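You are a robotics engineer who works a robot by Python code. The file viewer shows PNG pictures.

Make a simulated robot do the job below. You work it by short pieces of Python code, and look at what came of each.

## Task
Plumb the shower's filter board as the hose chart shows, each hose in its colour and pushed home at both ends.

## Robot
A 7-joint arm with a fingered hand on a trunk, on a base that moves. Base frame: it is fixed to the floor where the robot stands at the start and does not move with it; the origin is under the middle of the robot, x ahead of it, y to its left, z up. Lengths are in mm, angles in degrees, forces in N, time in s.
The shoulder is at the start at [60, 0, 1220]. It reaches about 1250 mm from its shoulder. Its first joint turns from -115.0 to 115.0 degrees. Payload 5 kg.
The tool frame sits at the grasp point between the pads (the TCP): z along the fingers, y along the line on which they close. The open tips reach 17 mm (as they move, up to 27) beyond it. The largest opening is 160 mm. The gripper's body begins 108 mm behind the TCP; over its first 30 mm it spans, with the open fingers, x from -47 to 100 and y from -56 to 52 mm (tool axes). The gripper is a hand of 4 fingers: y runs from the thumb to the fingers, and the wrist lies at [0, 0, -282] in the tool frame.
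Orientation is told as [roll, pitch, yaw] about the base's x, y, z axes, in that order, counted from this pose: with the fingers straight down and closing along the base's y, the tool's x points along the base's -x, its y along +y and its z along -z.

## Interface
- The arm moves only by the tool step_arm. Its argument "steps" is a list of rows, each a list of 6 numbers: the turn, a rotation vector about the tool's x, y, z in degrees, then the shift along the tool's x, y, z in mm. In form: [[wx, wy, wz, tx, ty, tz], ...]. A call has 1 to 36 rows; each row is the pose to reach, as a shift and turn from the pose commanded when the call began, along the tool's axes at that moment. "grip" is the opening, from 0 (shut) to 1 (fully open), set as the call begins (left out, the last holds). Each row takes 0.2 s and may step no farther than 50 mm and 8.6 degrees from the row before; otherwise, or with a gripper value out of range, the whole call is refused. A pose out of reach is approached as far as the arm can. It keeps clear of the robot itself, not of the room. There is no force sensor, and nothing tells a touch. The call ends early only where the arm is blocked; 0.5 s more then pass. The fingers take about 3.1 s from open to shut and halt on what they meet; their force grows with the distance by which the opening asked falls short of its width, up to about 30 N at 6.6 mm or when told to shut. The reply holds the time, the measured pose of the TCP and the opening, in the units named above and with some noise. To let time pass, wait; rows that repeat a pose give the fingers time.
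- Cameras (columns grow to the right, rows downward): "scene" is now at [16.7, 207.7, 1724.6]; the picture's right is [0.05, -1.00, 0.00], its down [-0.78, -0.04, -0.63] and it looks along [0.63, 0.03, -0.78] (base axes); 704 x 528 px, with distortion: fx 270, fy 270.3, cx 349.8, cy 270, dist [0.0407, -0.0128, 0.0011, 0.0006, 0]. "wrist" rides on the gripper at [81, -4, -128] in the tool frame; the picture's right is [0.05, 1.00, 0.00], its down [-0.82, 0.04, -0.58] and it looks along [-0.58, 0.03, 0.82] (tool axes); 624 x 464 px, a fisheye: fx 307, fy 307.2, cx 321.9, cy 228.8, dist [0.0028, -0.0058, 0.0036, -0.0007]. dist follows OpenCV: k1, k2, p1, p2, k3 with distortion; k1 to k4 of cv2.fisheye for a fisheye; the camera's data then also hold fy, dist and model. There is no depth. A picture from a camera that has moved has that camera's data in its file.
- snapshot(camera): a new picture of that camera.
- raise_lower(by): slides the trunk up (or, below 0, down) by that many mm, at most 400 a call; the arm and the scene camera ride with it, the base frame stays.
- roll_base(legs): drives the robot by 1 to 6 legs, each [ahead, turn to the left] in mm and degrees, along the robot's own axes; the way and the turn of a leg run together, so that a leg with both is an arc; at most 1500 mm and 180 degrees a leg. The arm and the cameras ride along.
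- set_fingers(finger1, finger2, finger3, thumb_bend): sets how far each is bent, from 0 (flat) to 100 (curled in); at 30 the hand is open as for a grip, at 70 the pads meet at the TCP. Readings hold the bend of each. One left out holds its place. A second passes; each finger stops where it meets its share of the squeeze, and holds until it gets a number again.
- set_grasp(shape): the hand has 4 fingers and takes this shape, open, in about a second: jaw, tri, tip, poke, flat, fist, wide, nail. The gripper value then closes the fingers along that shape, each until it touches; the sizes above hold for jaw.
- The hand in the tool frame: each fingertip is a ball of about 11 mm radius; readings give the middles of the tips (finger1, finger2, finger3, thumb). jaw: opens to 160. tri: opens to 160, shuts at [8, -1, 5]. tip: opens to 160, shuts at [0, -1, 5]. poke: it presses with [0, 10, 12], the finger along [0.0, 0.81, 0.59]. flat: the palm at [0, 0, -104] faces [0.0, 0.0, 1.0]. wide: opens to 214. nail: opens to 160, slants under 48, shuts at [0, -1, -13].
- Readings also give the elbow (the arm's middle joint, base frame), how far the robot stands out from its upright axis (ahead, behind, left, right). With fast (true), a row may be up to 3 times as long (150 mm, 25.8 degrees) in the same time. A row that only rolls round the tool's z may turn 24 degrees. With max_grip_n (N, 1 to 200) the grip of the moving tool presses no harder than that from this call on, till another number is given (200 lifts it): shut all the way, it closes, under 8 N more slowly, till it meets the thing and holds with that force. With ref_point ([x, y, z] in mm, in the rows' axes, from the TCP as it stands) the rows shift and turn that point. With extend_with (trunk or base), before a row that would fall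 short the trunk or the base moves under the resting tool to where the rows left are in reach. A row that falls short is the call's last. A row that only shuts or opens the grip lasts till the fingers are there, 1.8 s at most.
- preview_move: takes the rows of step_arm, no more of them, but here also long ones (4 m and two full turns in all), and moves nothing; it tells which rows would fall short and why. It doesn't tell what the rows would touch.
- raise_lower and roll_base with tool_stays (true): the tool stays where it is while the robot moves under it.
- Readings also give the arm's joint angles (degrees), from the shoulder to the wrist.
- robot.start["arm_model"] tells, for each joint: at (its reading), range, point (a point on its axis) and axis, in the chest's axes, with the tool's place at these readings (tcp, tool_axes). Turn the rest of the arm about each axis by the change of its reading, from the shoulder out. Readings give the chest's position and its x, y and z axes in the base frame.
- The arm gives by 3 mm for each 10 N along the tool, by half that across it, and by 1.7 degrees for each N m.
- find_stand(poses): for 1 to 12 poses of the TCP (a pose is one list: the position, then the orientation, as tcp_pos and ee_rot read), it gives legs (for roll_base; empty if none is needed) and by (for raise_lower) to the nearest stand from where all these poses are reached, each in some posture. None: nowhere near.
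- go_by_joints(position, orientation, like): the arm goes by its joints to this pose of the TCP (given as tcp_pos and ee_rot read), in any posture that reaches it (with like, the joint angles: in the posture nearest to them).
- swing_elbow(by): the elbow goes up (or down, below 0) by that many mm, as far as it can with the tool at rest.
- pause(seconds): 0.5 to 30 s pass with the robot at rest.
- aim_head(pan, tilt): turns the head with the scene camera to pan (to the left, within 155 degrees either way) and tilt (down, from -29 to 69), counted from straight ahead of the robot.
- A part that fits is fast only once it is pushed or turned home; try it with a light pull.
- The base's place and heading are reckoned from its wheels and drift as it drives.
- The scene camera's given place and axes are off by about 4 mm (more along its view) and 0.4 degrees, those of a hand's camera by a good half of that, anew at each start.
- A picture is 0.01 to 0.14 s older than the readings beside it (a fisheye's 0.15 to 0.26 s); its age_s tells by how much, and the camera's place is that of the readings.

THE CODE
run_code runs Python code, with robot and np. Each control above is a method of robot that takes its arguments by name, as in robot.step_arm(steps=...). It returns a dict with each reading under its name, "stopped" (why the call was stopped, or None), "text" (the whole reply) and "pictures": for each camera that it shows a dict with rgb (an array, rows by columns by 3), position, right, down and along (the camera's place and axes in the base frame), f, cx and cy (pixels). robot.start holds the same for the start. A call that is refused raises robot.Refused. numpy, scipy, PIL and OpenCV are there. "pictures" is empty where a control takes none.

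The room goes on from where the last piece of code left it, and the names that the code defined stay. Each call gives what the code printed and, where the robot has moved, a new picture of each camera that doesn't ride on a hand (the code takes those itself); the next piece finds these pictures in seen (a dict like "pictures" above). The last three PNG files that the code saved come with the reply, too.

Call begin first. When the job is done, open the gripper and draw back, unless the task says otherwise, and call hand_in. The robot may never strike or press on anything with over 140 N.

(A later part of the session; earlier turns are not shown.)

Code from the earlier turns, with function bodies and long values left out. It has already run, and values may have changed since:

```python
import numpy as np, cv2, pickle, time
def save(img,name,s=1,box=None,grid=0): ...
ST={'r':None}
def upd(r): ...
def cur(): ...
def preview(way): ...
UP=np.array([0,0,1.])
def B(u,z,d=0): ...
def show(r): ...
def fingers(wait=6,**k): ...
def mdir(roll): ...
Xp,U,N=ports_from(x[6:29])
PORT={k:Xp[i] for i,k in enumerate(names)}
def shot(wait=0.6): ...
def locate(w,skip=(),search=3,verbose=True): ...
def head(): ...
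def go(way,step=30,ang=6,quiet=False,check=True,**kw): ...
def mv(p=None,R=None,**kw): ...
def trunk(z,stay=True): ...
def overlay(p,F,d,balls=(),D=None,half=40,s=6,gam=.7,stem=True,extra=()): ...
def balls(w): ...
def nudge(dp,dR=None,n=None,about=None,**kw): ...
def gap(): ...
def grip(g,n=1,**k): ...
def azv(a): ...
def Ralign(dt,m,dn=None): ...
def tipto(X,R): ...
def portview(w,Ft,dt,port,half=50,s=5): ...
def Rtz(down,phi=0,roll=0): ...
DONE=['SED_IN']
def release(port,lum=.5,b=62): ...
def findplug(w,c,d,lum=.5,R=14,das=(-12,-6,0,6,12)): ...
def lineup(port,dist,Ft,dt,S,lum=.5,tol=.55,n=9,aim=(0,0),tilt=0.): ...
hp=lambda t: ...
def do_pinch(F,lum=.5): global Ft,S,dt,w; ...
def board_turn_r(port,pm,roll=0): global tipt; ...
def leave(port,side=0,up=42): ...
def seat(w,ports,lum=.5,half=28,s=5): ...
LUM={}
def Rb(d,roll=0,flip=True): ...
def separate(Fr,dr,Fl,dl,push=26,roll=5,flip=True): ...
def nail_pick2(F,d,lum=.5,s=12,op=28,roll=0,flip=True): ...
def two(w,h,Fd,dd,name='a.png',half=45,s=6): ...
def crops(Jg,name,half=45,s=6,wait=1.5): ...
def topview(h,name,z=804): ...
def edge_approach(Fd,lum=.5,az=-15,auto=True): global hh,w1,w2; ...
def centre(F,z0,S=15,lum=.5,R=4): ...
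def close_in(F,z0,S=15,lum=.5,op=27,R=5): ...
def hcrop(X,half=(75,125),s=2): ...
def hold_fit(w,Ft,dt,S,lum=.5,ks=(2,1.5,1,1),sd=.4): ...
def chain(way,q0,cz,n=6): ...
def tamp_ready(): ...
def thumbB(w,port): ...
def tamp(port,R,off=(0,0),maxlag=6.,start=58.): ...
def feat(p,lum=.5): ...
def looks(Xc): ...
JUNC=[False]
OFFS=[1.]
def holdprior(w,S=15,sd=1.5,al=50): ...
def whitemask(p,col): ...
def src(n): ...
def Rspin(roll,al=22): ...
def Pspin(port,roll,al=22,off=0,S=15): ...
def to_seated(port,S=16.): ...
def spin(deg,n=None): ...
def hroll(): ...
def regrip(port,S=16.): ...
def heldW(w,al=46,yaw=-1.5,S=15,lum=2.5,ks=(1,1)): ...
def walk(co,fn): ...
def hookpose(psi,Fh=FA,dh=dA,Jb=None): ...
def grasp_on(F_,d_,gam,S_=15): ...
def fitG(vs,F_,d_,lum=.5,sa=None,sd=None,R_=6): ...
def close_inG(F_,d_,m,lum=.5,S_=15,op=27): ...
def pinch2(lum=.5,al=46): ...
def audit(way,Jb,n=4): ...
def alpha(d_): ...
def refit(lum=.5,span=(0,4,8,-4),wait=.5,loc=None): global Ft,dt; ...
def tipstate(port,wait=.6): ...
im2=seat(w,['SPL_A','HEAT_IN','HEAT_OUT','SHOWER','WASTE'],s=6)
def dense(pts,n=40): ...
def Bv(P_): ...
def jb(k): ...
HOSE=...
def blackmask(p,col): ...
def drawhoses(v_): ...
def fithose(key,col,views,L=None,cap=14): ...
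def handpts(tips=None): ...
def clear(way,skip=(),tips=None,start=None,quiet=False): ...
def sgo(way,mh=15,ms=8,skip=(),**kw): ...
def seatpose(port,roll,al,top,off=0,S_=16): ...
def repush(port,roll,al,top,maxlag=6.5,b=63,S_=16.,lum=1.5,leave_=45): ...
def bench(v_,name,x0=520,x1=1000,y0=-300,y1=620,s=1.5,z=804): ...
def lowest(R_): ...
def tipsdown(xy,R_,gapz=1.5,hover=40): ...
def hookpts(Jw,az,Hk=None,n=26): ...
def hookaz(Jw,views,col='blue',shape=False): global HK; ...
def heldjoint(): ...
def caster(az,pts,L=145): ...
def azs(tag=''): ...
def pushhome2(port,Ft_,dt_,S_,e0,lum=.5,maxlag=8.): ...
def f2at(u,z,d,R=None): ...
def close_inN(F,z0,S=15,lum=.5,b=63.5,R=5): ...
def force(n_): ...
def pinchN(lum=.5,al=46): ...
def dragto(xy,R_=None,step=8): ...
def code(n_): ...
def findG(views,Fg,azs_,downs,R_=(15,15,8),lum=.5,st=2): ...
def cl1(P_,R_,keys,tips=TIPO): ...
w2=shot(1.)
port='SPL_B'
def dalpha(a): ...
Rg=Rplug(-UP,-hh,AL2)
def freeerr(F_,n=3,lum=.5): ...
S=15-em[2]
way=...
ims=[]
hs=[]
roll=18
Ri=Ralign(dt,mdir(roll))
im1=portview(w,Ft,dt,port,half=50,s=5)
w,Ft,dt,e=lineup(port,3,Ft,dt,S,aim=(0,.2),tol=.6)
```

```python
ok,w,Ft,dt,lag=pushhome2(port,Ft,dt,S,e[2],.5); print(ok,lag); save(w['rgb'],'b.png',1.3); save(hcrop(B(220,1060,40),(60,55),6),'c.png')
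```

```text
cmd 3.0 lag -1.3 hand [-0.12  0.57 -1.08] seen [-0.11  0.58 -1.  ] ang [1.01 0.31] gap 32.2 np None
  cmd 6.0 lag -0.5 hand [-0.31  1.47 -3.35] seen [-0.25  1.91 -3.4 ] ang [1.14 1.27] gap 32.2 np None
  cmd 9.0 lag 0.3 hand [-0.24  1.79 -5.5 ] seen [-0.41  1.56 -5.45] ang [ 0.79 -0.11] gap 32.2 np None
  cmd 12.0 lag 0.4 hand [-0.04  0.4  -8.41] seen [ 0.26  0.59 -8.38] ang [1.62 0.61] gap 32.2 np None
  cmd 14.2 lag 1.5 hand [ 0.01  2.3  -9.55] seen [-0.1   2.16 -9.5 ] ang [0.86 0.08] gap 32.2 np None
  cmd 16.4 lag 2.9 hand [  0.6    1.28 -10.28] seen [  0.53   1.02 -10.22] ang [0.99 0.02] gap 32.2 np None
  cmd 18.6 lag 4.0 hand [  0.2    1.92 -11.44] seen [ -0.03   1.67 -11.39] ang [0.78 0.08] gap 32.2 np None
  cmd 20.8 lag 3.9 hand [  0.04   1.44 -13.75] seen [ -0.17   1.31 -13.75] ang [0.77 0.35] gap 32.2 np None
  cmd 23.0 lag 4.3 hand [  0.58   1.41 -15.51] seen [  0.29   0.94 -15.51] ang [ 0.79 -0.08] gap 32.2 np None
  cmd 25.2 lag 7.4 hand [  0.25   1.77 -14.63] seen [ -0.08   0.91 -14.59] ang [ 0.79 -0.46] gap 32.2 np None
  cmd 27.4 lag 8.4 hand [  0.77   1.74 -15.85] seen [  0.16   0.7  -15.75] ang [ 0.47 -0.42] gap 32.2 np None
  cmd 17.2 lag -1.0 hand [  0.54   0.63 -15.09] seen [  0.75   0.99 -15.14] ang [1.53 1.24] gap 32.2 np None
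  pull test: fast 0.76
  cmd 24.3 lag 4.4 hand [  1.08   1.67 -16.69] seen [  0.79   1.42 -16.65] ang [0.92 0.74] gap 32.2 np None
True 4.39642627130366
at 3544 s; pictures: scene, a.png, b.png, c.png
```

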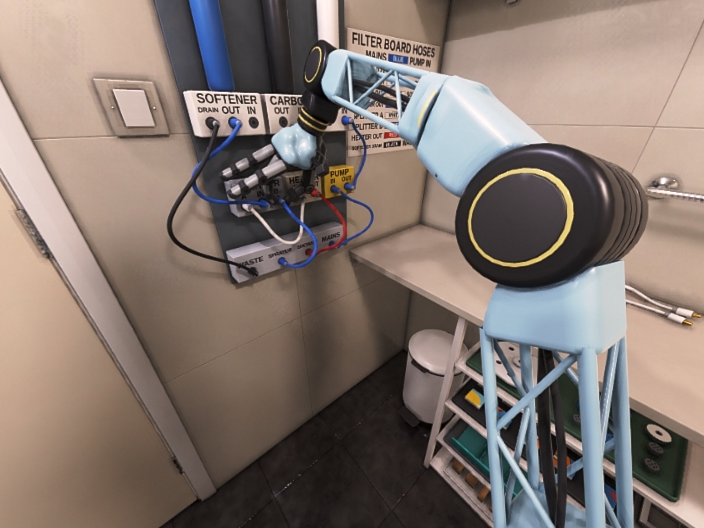

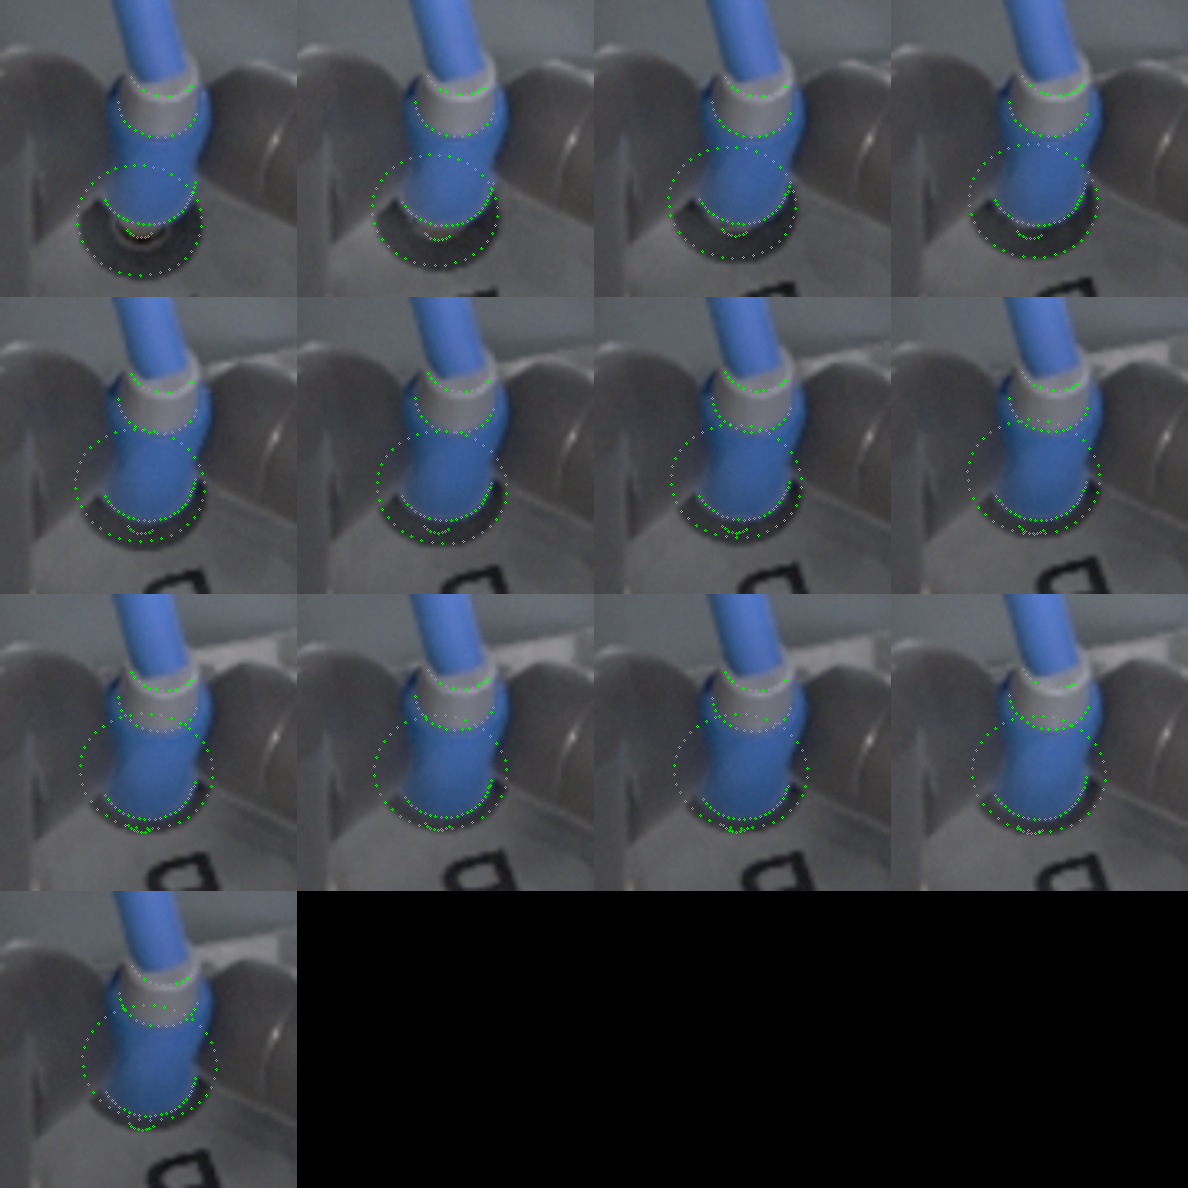

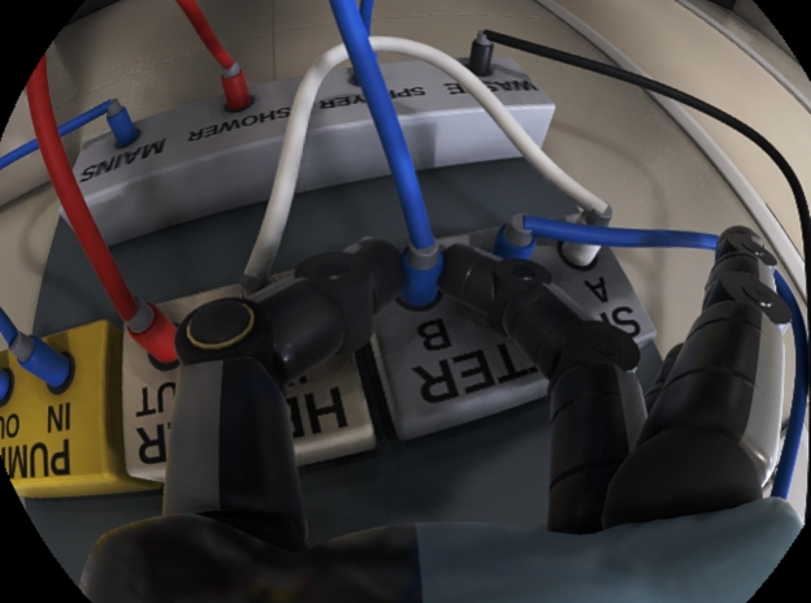

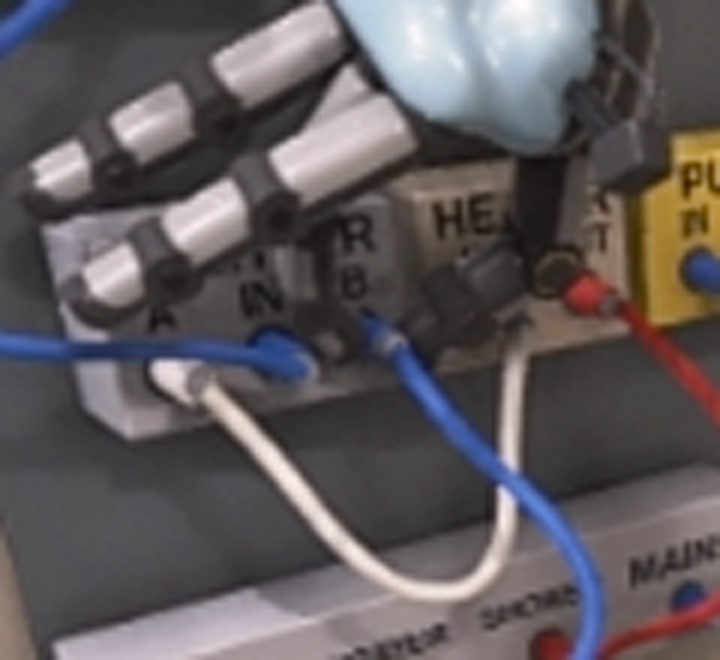

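```python
im=release(port,.5,b=64.5)
nudge(mdir(roll)*14-N*4,n=4); nudge(mdir(roll)*12-N*14,n=3); nudge(-N*45+UP*10,n=4)
fingers(finger2=40,thumb_bend=40)
go([(B(250,1150,130),Rtz(50,5,0))],step=15,quiet=True)
w=locate(shot(1),skip=DONE); h=head()
save(seat(w,['SPL_A','SPL_IN','SPL_B','HEAT_IN','HEAT_OUT']),'c.png'); save(w['rgb'],'a.png',1.3)
HOSE['blue3']=np.array([[224,880,32],[226,880,75],[232,890,120],[240,935,135],[245,980,105],[242,1015,68],[237,1050,32.]]); fithose('blue3','blue',[w,h]); print(DONE)
```

```text
seated front face [-0.71  0.39 -0.53] ang [1.64 1.2 ]
ports 3 corr [-0.19 -0.39  0.35  0.02 -0.01  0.01] res 0.017
SPL_A front face [-0.1  0.1 -1.3] ang [0.1 1. ] view angle 34
SPL_IN front face [-0.2  0.1 -0.8] ang [0.8 0.8] view angle 31
SPL_B front face [-0.1  0.1 -1.4] ang [1.3 5.5] view angle 29
HEAT_IN front face [ 0.   0.1 -0.3] ang [0.4 4. ] view angle 28
HEAT_OUT front face [-0.1 -0.1 -0.7] ang [-0.2  3.1] view angle 31
blue3 [[224.0, 880.0, 32.0], [223.0, 894.0, 73.0], [224.0, 912.0, 114.0], [250.0, 945.0, 137.0], [255.0, 993.0, 117.0], [243.0, 1017.0, 72.0], [237.0, 1050.0, 32.0]] len 298
['SED_IN', 'PUMP_OUT', 'PUMP_IN', 'MAINS', 'DRAIN', 'WASTE', 'SPL_A', 'HEAT_IN', 'SHOWER', 'HEAT_OUT', 'SOFT_OUT', 'SPL_IN', 'SPRAYER', 'SPL_B']
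at 3556 s; pictures: scene, c.png, a.png
```

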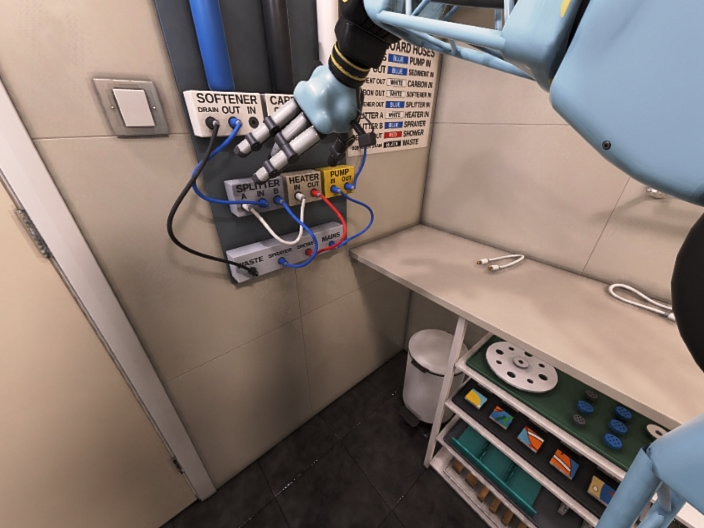

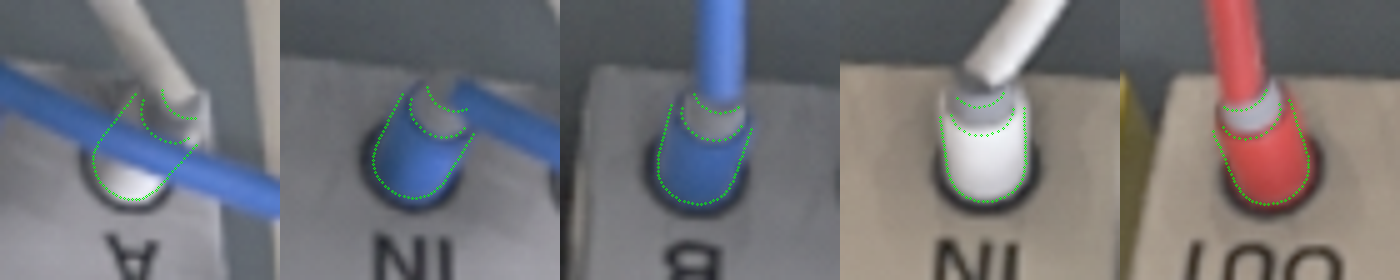

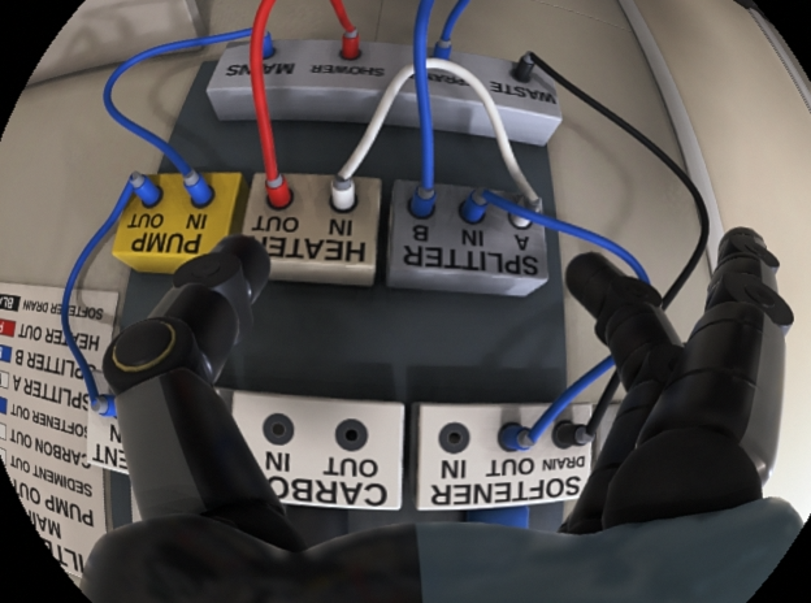

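```python
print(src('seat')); print(LUM)
sgo([(B(330,1110,150),Rtz(60,0,0))],step=15)
w=locate(shot(1),skip=DONE); im1=seat(w,['HEAT_OUT','PUMP_IN','PUMP_OUT','SED_IN'],s=6); save(im1,'b.png'); save(w['rgb'],'a.png',1.3)
```

```text
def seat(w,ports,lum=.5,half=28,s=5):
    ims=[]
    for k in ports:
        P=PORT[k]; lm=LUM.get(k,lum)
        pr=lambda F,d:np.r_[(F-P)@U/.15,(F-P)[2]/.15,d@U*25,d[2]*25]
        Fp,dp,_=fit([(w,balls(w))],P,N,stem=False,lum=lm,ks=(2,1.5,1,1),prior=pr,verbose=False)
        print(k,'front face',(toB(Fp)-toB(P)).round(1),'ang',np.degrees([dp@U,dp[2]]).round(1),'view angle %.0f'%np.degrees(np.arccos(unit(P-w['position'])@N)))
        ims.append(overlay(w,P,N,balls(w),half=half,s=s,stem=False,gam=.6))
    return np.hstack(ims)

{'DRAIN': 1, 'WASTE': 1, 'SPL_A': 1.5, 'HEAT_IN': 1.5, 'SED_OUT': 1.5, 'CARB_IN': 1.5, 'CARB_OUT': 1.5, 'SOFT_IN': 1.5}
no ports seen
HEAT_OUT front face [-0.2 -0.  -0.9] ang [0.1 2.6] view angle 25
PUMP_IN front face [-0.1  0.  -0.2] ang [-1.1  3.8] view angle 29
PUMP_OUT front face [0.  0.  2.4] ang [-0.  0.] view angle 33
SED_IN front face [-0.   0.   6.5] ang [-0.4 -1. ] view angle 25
at 3559 s; pictures: scene, b.png, a.png
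```

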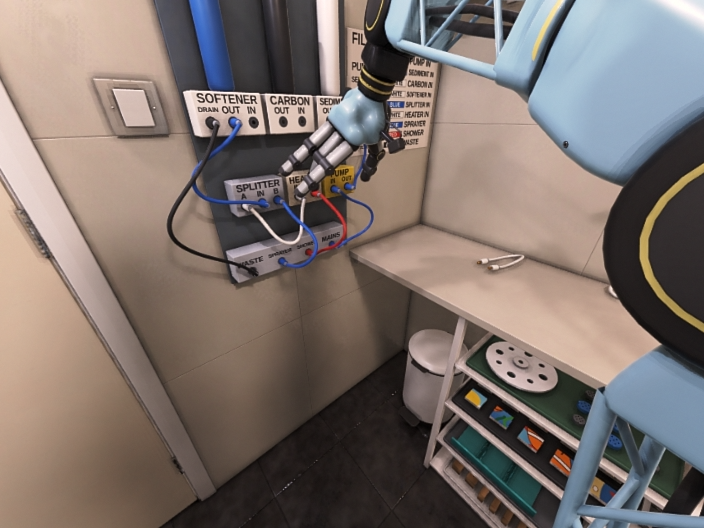

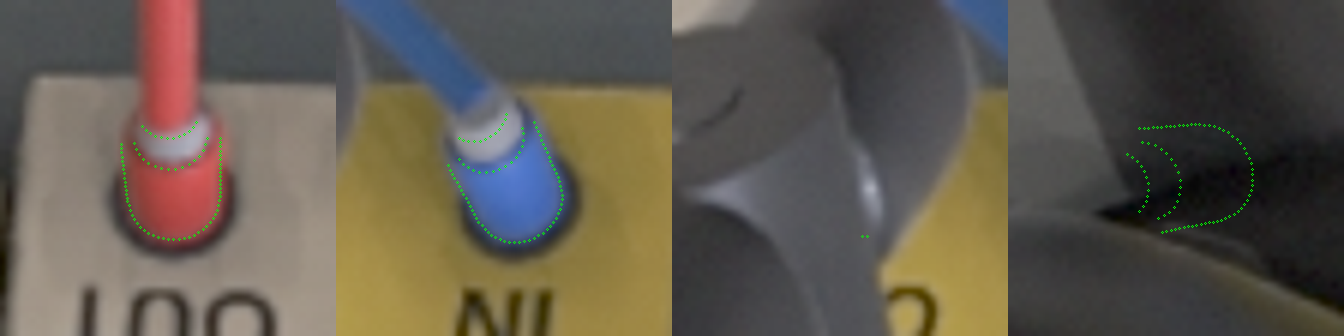

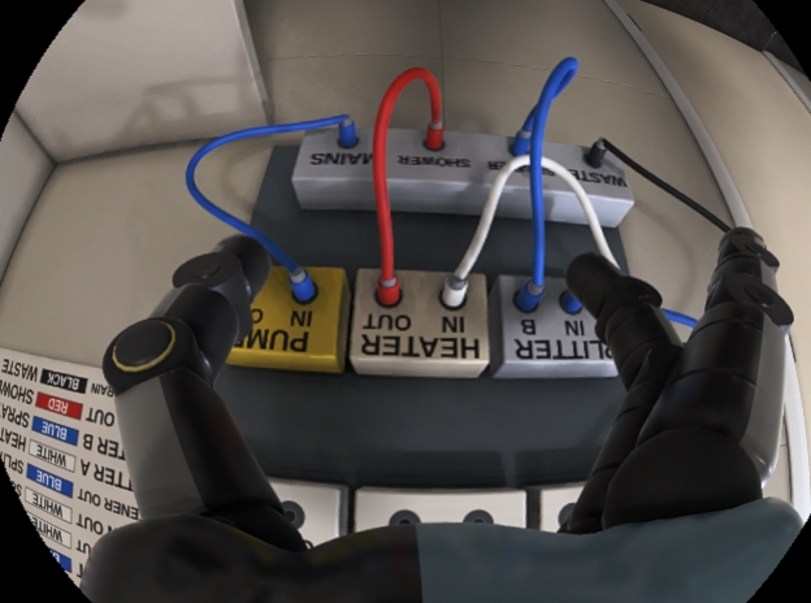

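```python
fingers(finger2=10,thumb_bend=10)
sgo([(B(385,1170,125),Rtz(62,0,0))],step=15)
w=locate(shot(1),skip=DONE); im1=seat(w,['PUMP_IN','PUMP_OUT'],s=6)
sgo([(B(390,1280,110),Rtz(55,0,0))],step=15)
w2=locate(shot(1),skip=DONE); im2=seat(w2,['SED_IN','SOFT_OUT','DRAIN'],s=6)
save(np.hstack([im1,im2]),'b.png'); save(np.hstack([w['rgb'],w2['rgb']]),'a.png',1.2)
```

```text
ports 3 corr [-0.16 -0.3  -0.18 -0.01 -0.03  0.01] res 0.023
PUMP_IN front face [-0.2  0.   0.5] ang [-0.2  5.3] view angle 37
PUMP_OUT front face [ 0.   0.  -0.3] ang [-2.4  4.5] view angle 39
Traceback (most recent call last):
  File "code409", line 4, in <module>
    sgo([(B(390,1280,110),Rtz(55,0,0))],step=15)
    ~~~^^^^^^^^^^^^^^^^^^^^^^^^^^^^^^^^^^^^^^^^^
  File "code290", line 52, in sgo
    for wp in way: go([wp],**kw)
                   ~~^^^^^^^^^^^
Short: preview: would fall short: row 1 (row 1: the arm is stretched; short by 30.0 mm and 2.0 degrees; the last pose is in reach with the trunk moved by 150.0 mm; with extend_with the robot looks for a place from which the rows are in reach)
at 3564 s; pictures: scene
```

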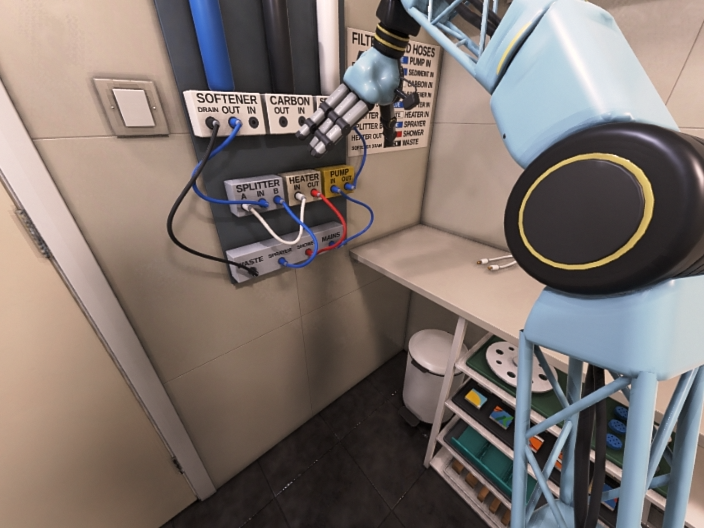

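```python
trunk(960)
sgo([(B(370,1285,110),Rtz(55,0,0))],step=15)
w2=locate(shot(1),skip=DONE); im2=seat(w2,['SED_IN','SOFT_OUT','DRAIN'],s=6)
save(np.hstack([im1,im2]),'b.png'); save(w2['rgb'],'a.png',1.2)
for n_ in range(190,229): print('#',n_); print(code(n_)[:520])
```

```text
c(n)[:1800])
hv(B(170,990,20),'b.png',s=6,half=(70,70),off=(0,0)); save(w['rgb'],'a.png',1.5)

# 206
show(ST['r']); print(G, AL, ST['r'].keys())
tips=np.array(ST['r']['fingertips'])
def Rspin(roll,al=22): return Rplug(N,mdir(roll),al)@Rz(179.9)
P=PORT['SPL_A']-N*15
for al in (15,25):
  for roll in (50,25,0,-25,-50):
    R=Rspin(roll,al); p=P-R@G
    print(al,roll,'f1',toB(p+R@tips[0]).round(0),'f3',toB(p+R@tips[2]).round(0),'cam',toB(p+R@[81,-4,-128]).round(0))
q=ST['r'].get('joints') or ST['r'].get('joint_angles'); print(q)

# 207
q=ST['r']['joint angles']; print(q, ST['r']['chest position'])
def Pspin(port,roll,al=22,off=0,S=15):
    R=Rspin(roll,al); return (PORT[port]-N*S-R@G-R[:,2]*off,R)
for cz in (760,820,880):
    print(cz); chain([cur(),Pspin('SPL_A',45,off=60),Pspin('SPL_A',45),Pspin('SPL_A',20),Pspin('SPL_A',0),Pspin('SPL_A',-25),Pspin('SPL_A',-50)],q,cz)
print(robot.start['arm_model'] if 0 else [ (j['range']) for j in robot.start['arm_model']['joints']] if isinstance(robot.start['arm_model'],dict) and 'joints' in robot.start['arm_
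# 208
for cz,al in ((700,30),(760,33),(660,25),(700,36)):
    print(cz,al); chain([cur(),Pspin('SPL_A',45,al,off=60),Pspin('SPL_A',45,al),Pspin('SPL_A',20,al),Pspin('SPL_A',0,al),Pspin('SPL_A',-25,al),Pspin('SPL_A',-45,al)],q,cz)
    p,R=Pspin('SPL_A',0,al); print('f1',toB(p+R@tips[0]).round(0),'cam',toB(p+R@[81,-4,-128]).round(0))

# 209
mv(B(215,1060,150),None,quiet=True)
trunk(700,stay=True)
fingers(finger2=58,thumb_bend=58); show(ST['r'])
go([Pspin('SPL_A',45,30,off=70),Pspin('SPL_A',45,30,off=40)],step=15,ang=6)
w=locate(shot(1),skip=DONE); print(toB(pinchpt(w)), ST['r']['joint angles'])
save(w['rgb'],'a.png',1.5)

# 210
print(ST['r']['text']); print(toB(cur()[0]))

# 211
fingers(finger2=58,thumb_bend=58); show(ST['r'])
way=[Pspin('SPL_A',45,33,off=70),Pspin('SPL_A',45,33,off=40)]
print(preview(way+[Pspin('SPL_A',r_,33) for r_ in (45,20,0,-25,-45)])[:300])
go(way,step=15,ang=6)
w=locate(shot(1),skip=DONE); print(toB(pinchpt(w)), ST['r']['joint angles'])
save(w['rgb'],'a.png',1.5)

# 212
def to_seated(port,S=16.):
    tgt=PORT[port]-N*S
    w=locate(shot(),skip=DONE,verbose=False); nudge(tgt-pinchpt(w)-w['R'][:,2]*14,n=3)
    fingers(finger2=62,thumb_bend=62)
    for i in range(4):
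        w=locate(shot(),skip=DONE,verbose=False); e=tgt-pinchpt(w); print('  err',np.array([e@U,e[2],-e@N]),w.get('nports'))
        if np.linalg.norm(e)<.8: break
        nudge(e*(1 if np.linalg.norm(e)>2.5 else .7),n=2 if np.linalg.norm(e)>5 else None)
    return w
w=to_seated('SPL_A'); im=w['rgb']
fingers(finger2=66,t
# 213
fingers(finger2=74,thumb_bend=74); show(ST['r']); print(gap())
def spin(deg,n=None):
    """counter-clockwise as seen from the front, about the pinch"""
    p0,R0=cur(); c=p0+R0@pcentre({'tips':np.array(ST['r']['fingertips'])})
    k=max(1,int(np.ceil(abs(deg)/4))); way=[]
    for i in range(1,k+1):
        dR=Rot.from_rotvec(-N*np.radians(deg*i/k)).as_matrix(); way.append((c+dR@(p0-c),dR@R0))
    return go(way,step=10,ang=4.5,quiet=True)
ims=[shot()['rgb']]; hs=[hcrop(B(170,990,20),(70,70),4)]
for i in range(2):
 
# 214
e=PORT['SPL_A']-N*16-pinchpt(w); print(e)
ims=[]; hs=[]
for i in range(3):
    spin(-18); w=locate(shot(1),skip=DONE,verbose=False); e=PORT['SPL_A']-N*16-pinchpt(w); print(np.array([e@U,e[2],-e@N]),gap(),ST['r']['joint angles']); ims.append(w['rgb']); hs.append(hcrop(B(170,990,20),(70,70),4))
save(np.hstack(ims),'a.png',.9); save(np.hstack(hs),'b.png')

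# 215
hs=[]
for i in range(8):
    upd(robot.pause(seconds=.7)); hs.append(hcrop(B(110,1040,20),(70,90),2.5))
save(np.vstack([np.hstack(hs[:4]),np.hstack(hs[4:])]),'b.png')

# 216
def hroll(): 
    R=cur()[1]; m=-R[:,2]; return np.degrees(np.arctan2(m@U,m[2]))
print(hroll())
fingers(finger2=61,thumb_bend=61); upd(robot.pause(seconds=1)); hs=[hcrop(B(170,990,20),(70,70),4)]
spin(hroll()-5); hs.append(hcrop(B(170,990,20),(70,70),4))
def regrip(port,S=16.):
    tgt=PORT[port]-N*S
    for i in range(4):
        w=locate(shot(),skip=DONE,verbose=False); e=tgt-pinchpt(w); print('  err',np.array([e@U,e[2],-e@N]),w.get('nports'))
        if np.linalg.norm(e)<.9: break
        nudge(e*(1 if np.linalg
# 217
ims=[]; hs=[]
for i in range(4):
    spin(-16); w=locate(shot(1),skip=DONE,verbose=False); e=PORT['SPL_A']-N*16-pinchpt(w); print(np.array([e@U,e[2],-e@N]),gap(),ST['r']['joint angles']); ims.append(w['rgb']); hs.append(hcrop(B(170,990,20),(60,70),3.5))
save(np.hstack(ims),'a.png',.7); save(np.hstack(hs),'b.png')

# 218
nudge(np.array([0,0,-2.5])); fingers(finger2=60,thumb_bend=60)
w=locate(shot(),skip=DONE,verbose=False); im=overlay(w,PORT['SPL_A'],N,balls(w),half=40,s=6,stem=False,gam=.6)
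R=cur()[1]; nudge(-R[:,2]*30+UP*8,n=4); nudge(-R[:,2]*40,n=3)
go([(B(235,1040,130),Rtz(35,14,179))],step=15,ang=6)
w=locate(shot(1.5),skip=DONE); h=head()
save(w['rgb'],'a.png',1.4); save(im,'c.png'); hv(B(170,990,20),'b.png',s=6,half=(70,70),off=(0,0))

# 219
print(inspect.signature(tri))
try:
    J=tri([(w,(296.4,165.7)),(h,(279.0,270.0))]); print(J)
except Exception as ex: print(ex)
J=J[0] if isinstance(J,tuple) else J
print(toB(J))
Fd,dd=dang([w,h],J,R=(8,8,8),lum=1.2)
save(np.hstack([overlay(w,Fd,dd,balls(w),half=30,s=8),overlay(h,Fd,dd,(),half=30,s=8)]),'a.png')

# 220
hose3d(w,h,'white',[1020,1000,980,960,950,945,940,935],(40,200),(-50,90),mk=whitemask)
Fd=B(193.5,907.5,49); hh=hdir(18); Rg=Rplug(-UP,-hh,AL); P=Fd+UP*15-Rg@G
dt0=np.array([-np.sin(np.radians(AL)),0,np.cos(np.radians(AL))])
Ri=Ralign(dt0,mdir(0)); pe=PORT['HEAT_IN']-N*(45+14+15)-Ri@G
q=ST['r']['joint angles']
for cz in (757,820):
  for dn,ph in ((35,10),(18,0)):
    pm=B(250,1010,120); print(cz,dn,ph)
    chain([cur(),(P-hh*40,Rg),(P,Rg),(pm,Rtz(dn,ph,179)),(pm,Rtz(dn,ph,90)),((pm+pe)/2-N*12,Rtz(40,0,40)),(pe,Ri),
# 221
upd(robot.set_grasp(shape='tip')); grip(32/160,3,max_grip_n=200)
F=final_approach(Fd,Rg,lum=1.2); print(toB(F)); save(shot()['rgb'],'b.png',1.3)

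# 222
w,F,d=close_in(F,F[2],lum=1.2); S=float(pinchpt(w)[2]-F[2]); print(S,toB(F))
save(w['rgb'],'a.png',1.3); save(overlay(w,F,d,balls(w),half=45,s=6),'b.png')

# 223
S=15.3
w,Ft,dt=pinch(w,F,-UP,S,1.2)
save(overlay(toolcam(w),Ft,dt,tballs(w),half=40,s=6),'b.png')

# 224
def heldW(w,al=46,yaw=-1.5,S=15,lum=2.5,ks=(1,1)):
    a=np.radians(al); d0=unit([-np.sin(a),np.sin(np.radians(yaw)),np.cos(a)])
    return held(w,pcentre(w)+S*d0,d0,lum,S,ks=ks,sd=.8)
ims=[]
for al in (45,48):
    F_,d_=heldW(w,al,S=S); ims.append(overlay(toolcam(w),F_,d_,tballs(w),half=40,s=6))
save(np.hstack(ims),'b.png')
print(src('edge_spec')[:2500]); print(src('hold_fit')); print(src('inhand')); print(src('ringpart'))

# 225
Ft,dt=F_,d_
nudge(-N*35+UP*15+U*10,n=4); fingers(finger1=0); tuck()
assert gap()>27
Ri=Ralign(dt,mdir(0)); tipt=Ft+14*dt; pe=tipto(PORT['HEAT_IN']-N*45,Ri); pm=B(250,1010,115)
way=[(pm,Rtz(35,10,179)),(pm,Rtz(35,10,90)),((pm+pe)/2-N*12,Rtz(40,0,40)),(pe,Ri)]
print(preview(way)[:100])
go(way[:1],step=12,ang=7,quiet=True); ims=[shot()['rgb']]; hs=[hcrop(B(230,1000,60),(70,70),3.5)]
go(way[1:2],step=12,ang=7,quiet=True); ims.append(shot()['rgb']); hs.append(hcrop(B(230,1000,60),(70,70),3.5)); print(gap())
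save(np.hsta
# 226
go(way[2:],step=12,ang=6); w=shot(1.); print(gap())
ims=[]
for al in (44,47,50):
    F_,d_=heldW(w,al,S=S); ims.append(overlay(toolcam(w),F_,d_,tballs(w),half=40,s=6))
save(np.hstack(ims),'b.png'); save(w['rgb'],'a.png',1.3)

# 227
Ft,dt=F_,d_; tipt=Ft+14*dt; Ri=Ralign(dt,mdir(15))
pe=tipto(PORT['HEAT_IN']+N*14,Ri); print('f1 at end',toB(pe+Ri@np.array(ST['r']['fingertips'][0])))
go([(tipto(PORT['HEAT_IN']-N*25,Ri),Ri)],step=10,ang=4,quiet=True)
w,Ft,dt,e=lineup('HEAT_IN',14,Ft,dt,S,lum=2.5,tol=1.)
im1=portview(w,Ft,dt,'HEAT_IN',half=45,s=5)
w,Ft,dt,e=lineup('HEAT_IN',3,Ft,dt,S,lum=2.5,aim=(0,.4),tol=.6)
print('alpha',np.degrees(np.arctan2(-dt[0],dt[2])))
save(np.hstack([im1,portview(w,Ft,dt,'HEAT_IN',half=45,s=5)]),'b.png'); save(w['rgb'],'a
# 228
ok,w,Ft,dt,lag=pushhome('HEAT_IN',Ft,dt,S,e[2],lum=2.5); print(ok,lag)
at 3572 s; pictures: scene, b.png, a.png
```

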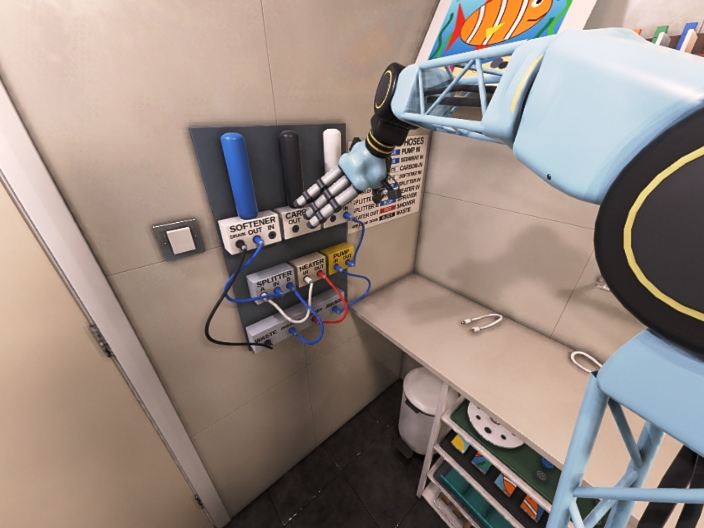

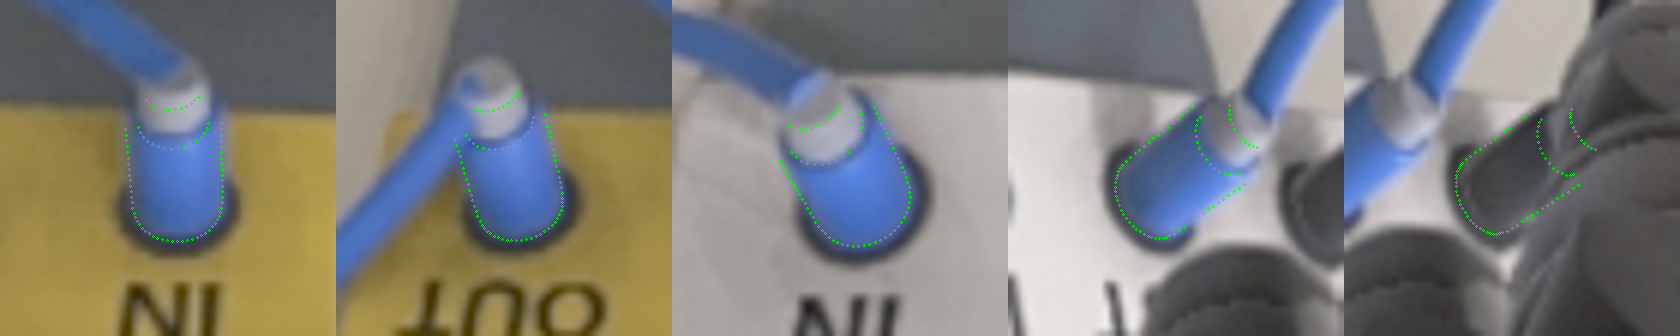

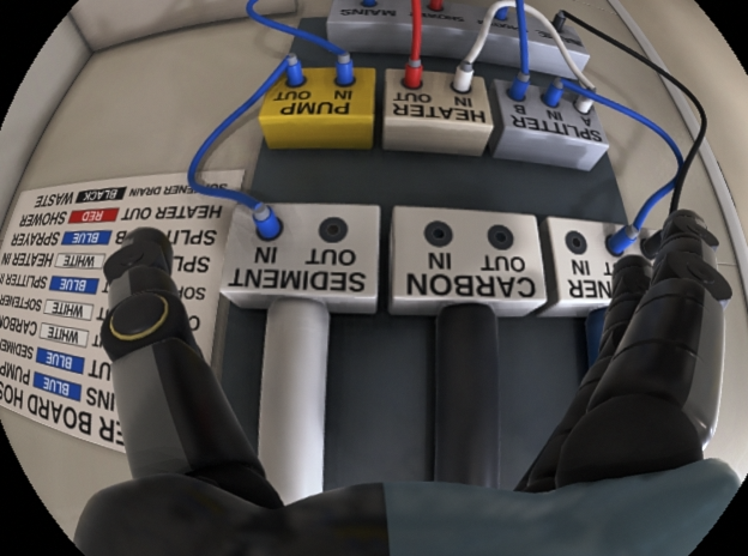

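```python
SWIVEL[0]=False; JUNC[0]=False; OFFS[0]=3.
sgo([(B(440,1180,230),Rtz(65,-15,0))],step=20)
upd(robot.set_grasp(shape='nail')); grip(60/160,3,max_grip_n=200)
d0=azv(158)
go([(np.array([660,280,1020.]),Rb(azv(230),0,True))],quiet=True); go([(np.array([760,220,950.]),Rb(d0,0,True)),(np.array([812,198,890.]),Rb(d0,0,True))],quiet=True); print(ST['r']['joint angles'])
w=shot(1); save(w['rgb'],'a.png',1.3)
Fr,dr=findplug(w,np.array([824,216.]),d0,1.2); Fl,dl=findplug(w,np.array([806,176.]),d0,1.2)
save(np.hstack([overlay(w,Fr,dr,balls(w),half=45,s=5),overlay(w,Fl,dl,balls(w),half=45,s=5)]),'b.png'); print(np.linalg.norm(Fr-11*dr-Fl+11*dl))
```

```text
[18.5, 40.2, -0.4, 72.3, 0.5, 67.5, -41.7]
fit F [801.85 228.91 808.45] d [-0.928, 0.374, 0.008] n 140 med px 0.275 {}
   score 8.5 az 158.1
fit F [781.53 186.54 808.02] d [-0.926, 0.376, 0.02] n 140 med px 0.394 {}
   score 7.5 az 157.9
47.03795905050212
at 3585 s; pictures: scene, a.png, b.png
```

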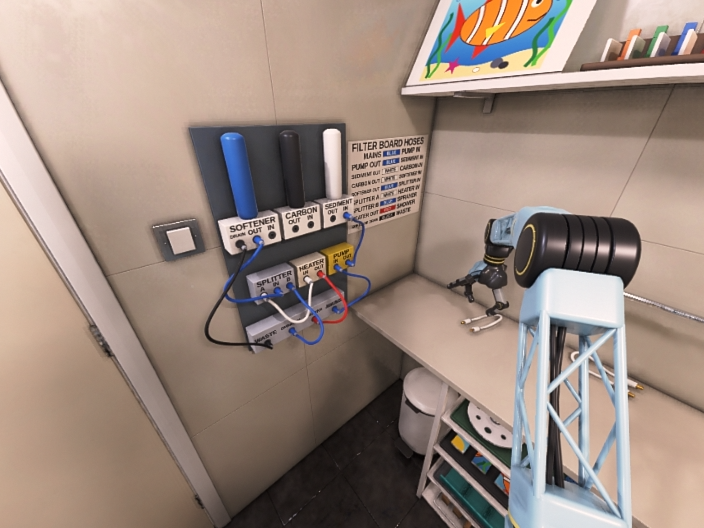

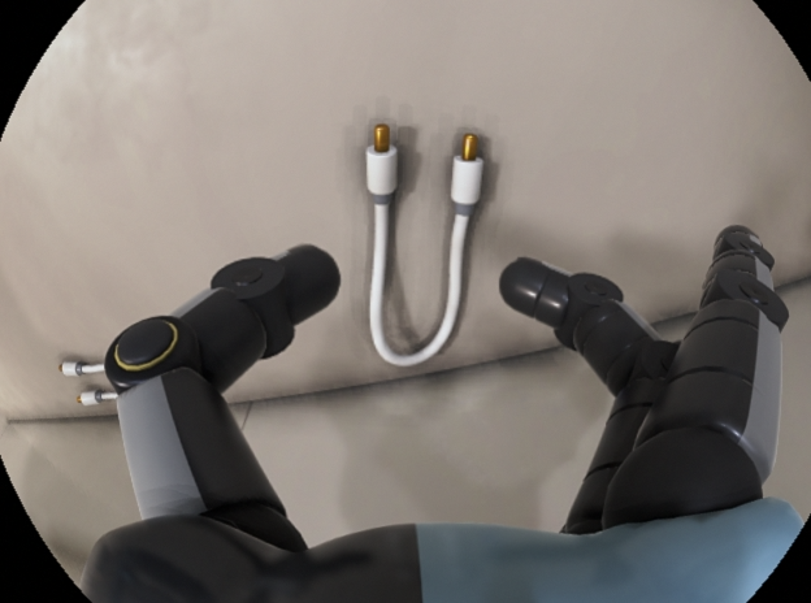

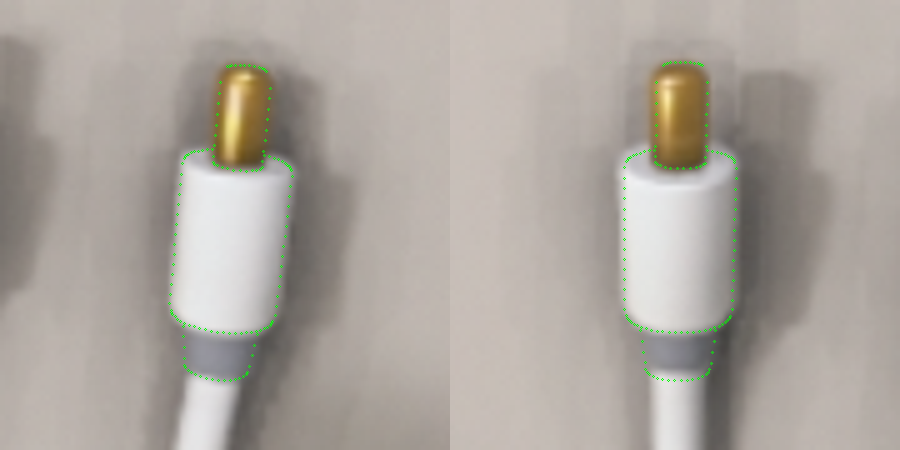

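```python
grip(1.0,3,max_grip_n=200); upd(robot.pause(seconds=1.5)); show(ST['r'])
im=separate(Fr,dr,Fl,dl,push=28,roll=5,flip=True)
grip(60/160,3); mv(np.array([808,212,880.]),Rb(dr,0,True),quiet=True); w=shot(1)
Fr,dr=findplug(w,Fr-11.6*dr,dr,1.2); Fl,dl=findplug(w,Fl-11.6*dl+np.cross(UP,dl)*22,dl,1.2,das=(-10,0,10,20,30))
save(np.hstack([im,w['rgb']]),'a.png',1.1); print(np.linalg.norm(Fr-11*dr-Fl+11*dl))
```

```text
nail 159.7 [1.0, 30.0, 2.0, 30.0] [[30.4, 124.3, -15.0], [-0.3, 91.1, 5.0], [-30.5, 123.9, -13.9], [0.7, -93.5, 3.1]]
thumb [801.55 204.16 816.83] want [801.89 203.6  815.5 ]
fit F [798.01 221.83 808.77] d [-0.926, 0.378, -0.004] n 140 med px 0.306 {}
   score 7.7 az 157.8
fit F [778.65 158.93 808.17] d [-0.993, 0.116, 0.021] n 140 med px 0.424 {}
   score 7.2 az 173.3
62.84341787647113
at 3600 s; pictures: scene, a.png
```

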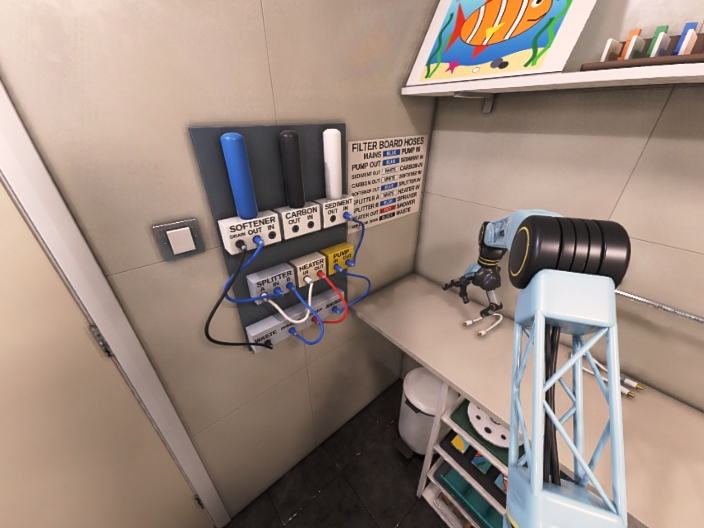

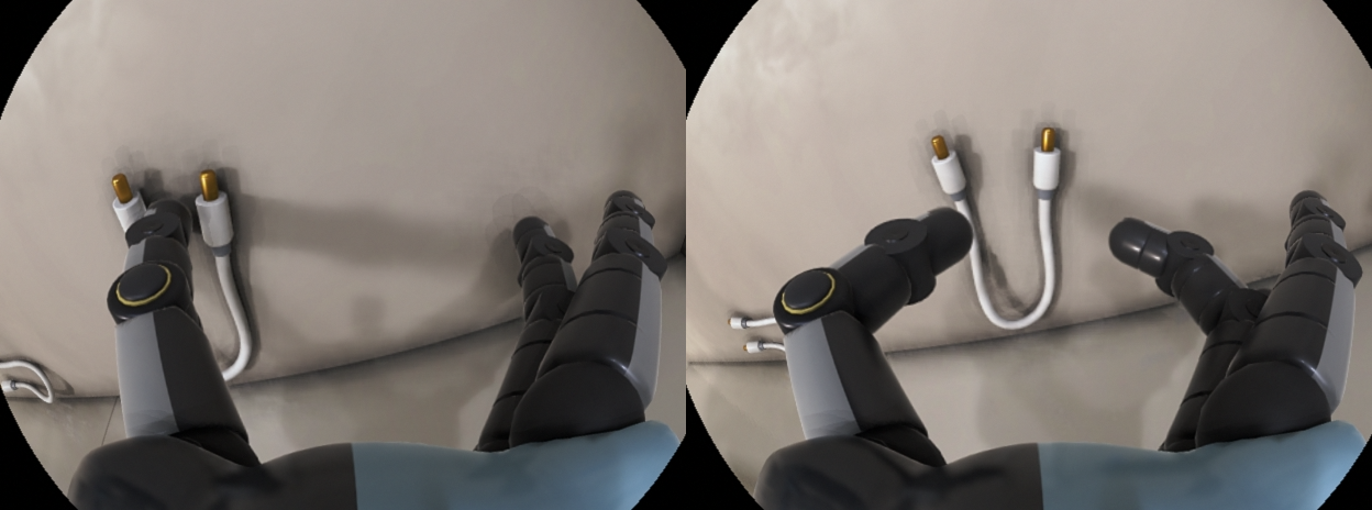

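```python
grip(1.0,3,max_grip_n=200); upd(robot.pause(seconds=1.5))
im=separate(Fr,dr,Fl,dl,push=30,roll=5,flip=True)
grip(60/160,3); mv(np.array([802,208,880.]),Rb(dr,0,True),quiet=True); w=shot(1)
Fr,dr=findplug(w,Fr-11.6*dr,dr,1.2); Fl,dl=findplug(w,Fl-11.6*dl+np.cross(UP,dl)*16,dl,1.2,das=(-10,0,10,20))
save(w['rgb'],'b.png',1.1); sep=np.linalg.norm(Fr-11*dr-Fl+11*dl); print(sep)
if sep>65: r_=nail_pick2(Fr,dr,1.2,flip=True); print(gap())
```

```text
thumb [798.38 185.61 816.84] want [798.89 187.67 815.5 ]
fit F [790.05 206.1  808.57] d [-0.927, 0.375, 0.008] n 140 med px 0.25 {}
   score 6.6 az 157.9
fit F [782.16 137.32 808.01] d [-0.997, -0.077, 0.014] n 96 med px 0.401 {}
   score 7.3 az -175.6
64.2103530771045
at 3616 s; pictures: scene, b.png
```

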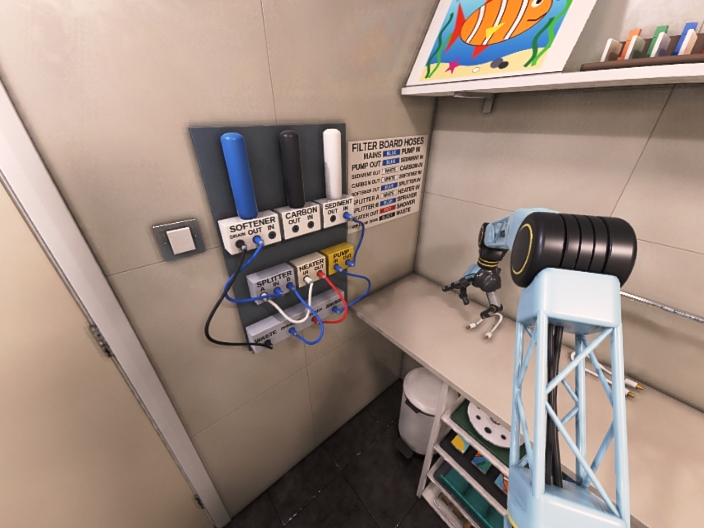

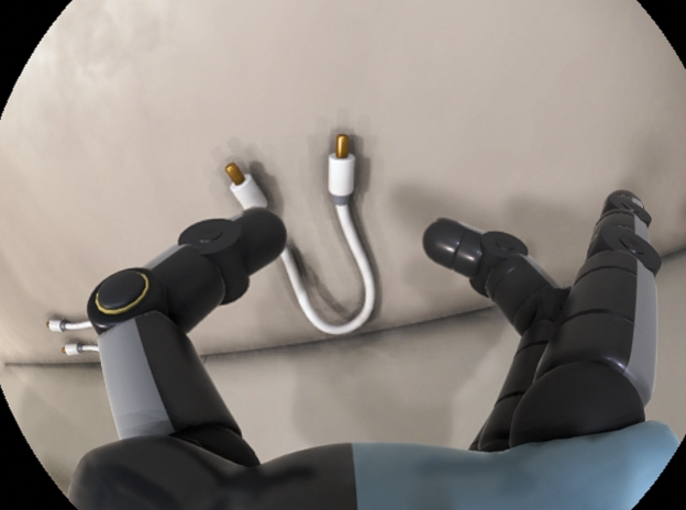

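```python
mv(np.r_[(Fl-11*dl)[:2],870.],Rb(dl,0,True),quiet=True); w=shot(1); Fl,dl=findplug(w,Fl-11.6*dl,dl,1.2,R=6,das=(-4,0,4))
r_=nail_pick2(Fl,dl,1.2,flip=True); print(gap())
```

```text
fit F [782.17 138.46 807.74] d [-0.999, -0.036, 0.031] n 138 med px 0.526 {}
   score 8.2 az -177.9
fit F [780.69 137.42 808.57] d [-0.999, -0.029, 0.024] n 138 med px 0.519 {}
 pinch [792.85 138.28 793.61] f2 [792.03 162.04 810.65] th [793.62 111.46 812.87] f1 813.7 [1.0, 68.0, 3.0, 54.0]
nail 9.0 [26.0, 73.0, 26.0, 57.0] [[30.2, 95.7, 3.9], [-0.5, 13.6, -12.0], [-29.8, 95.5, 4.4], [0.5, -19.5, -14.0]]
fit F [ 14.36  -2.21 -17.91] d [0.966, -0.01, -0.257] n 104 med px 0.256 {}
33.17544272500369
at 3632 s; pictures: scene, a.png
```

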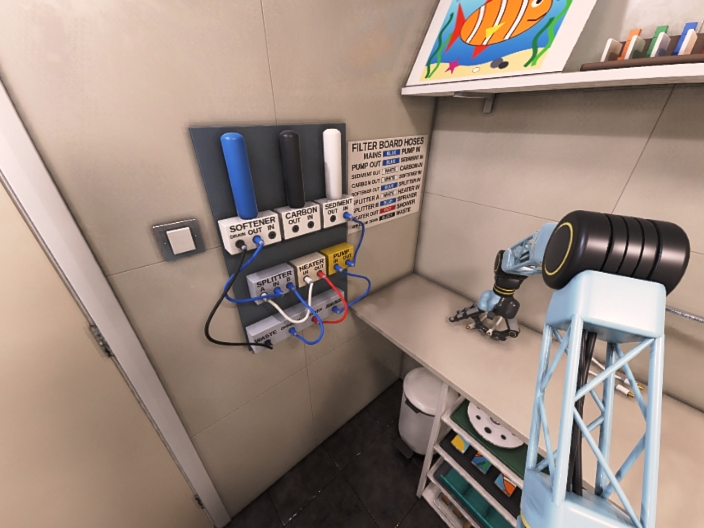

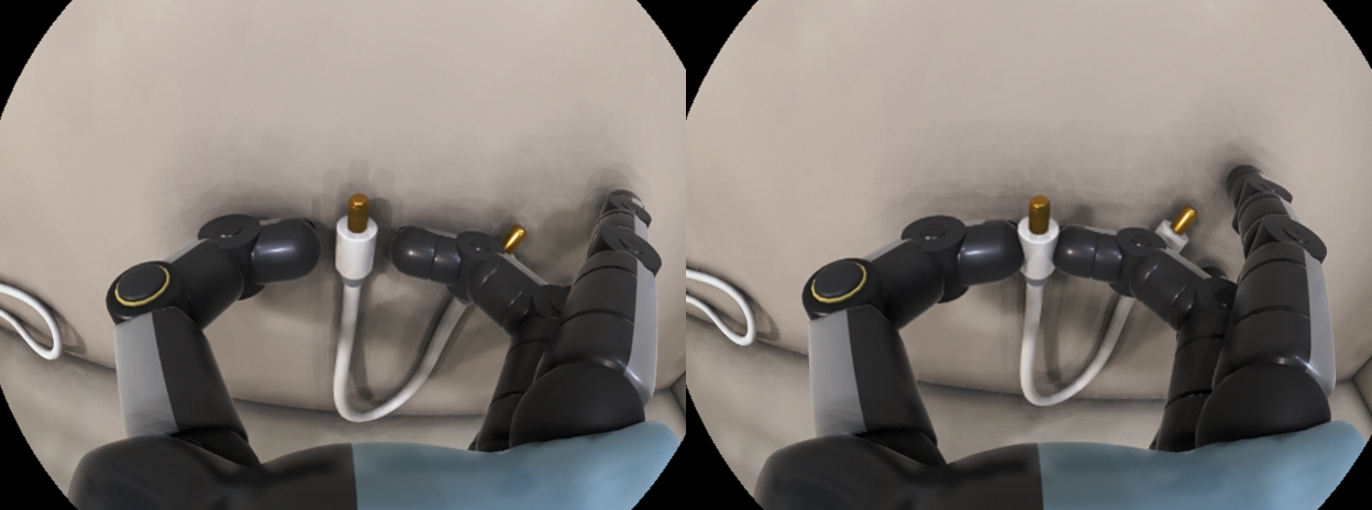

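```python
p_,R_=cur(); go([(p_+[-5,0,40],R_),(p_+[-40,10,150],R_)],step=10,quiet=True); print(gap())
RL=Rb(azv(222),0,True)
go([(B(600,985,345),RL)],step=15,ang=5,quiet=True); w=shot(1.5); print(gap(),ST['r']['joint angles'])
save(w['rgb'],'b.png',1.3); save(hcrop(B(610,920,300),(60,50),6),'a.png')
```

```text
33.17544272500369
33.17544272500369 [23.1, 18.9, 16.2, 96.1, -5.3, 65.9, -92.4]
at 3640 s; pictures: scene, b.png, a.png
```

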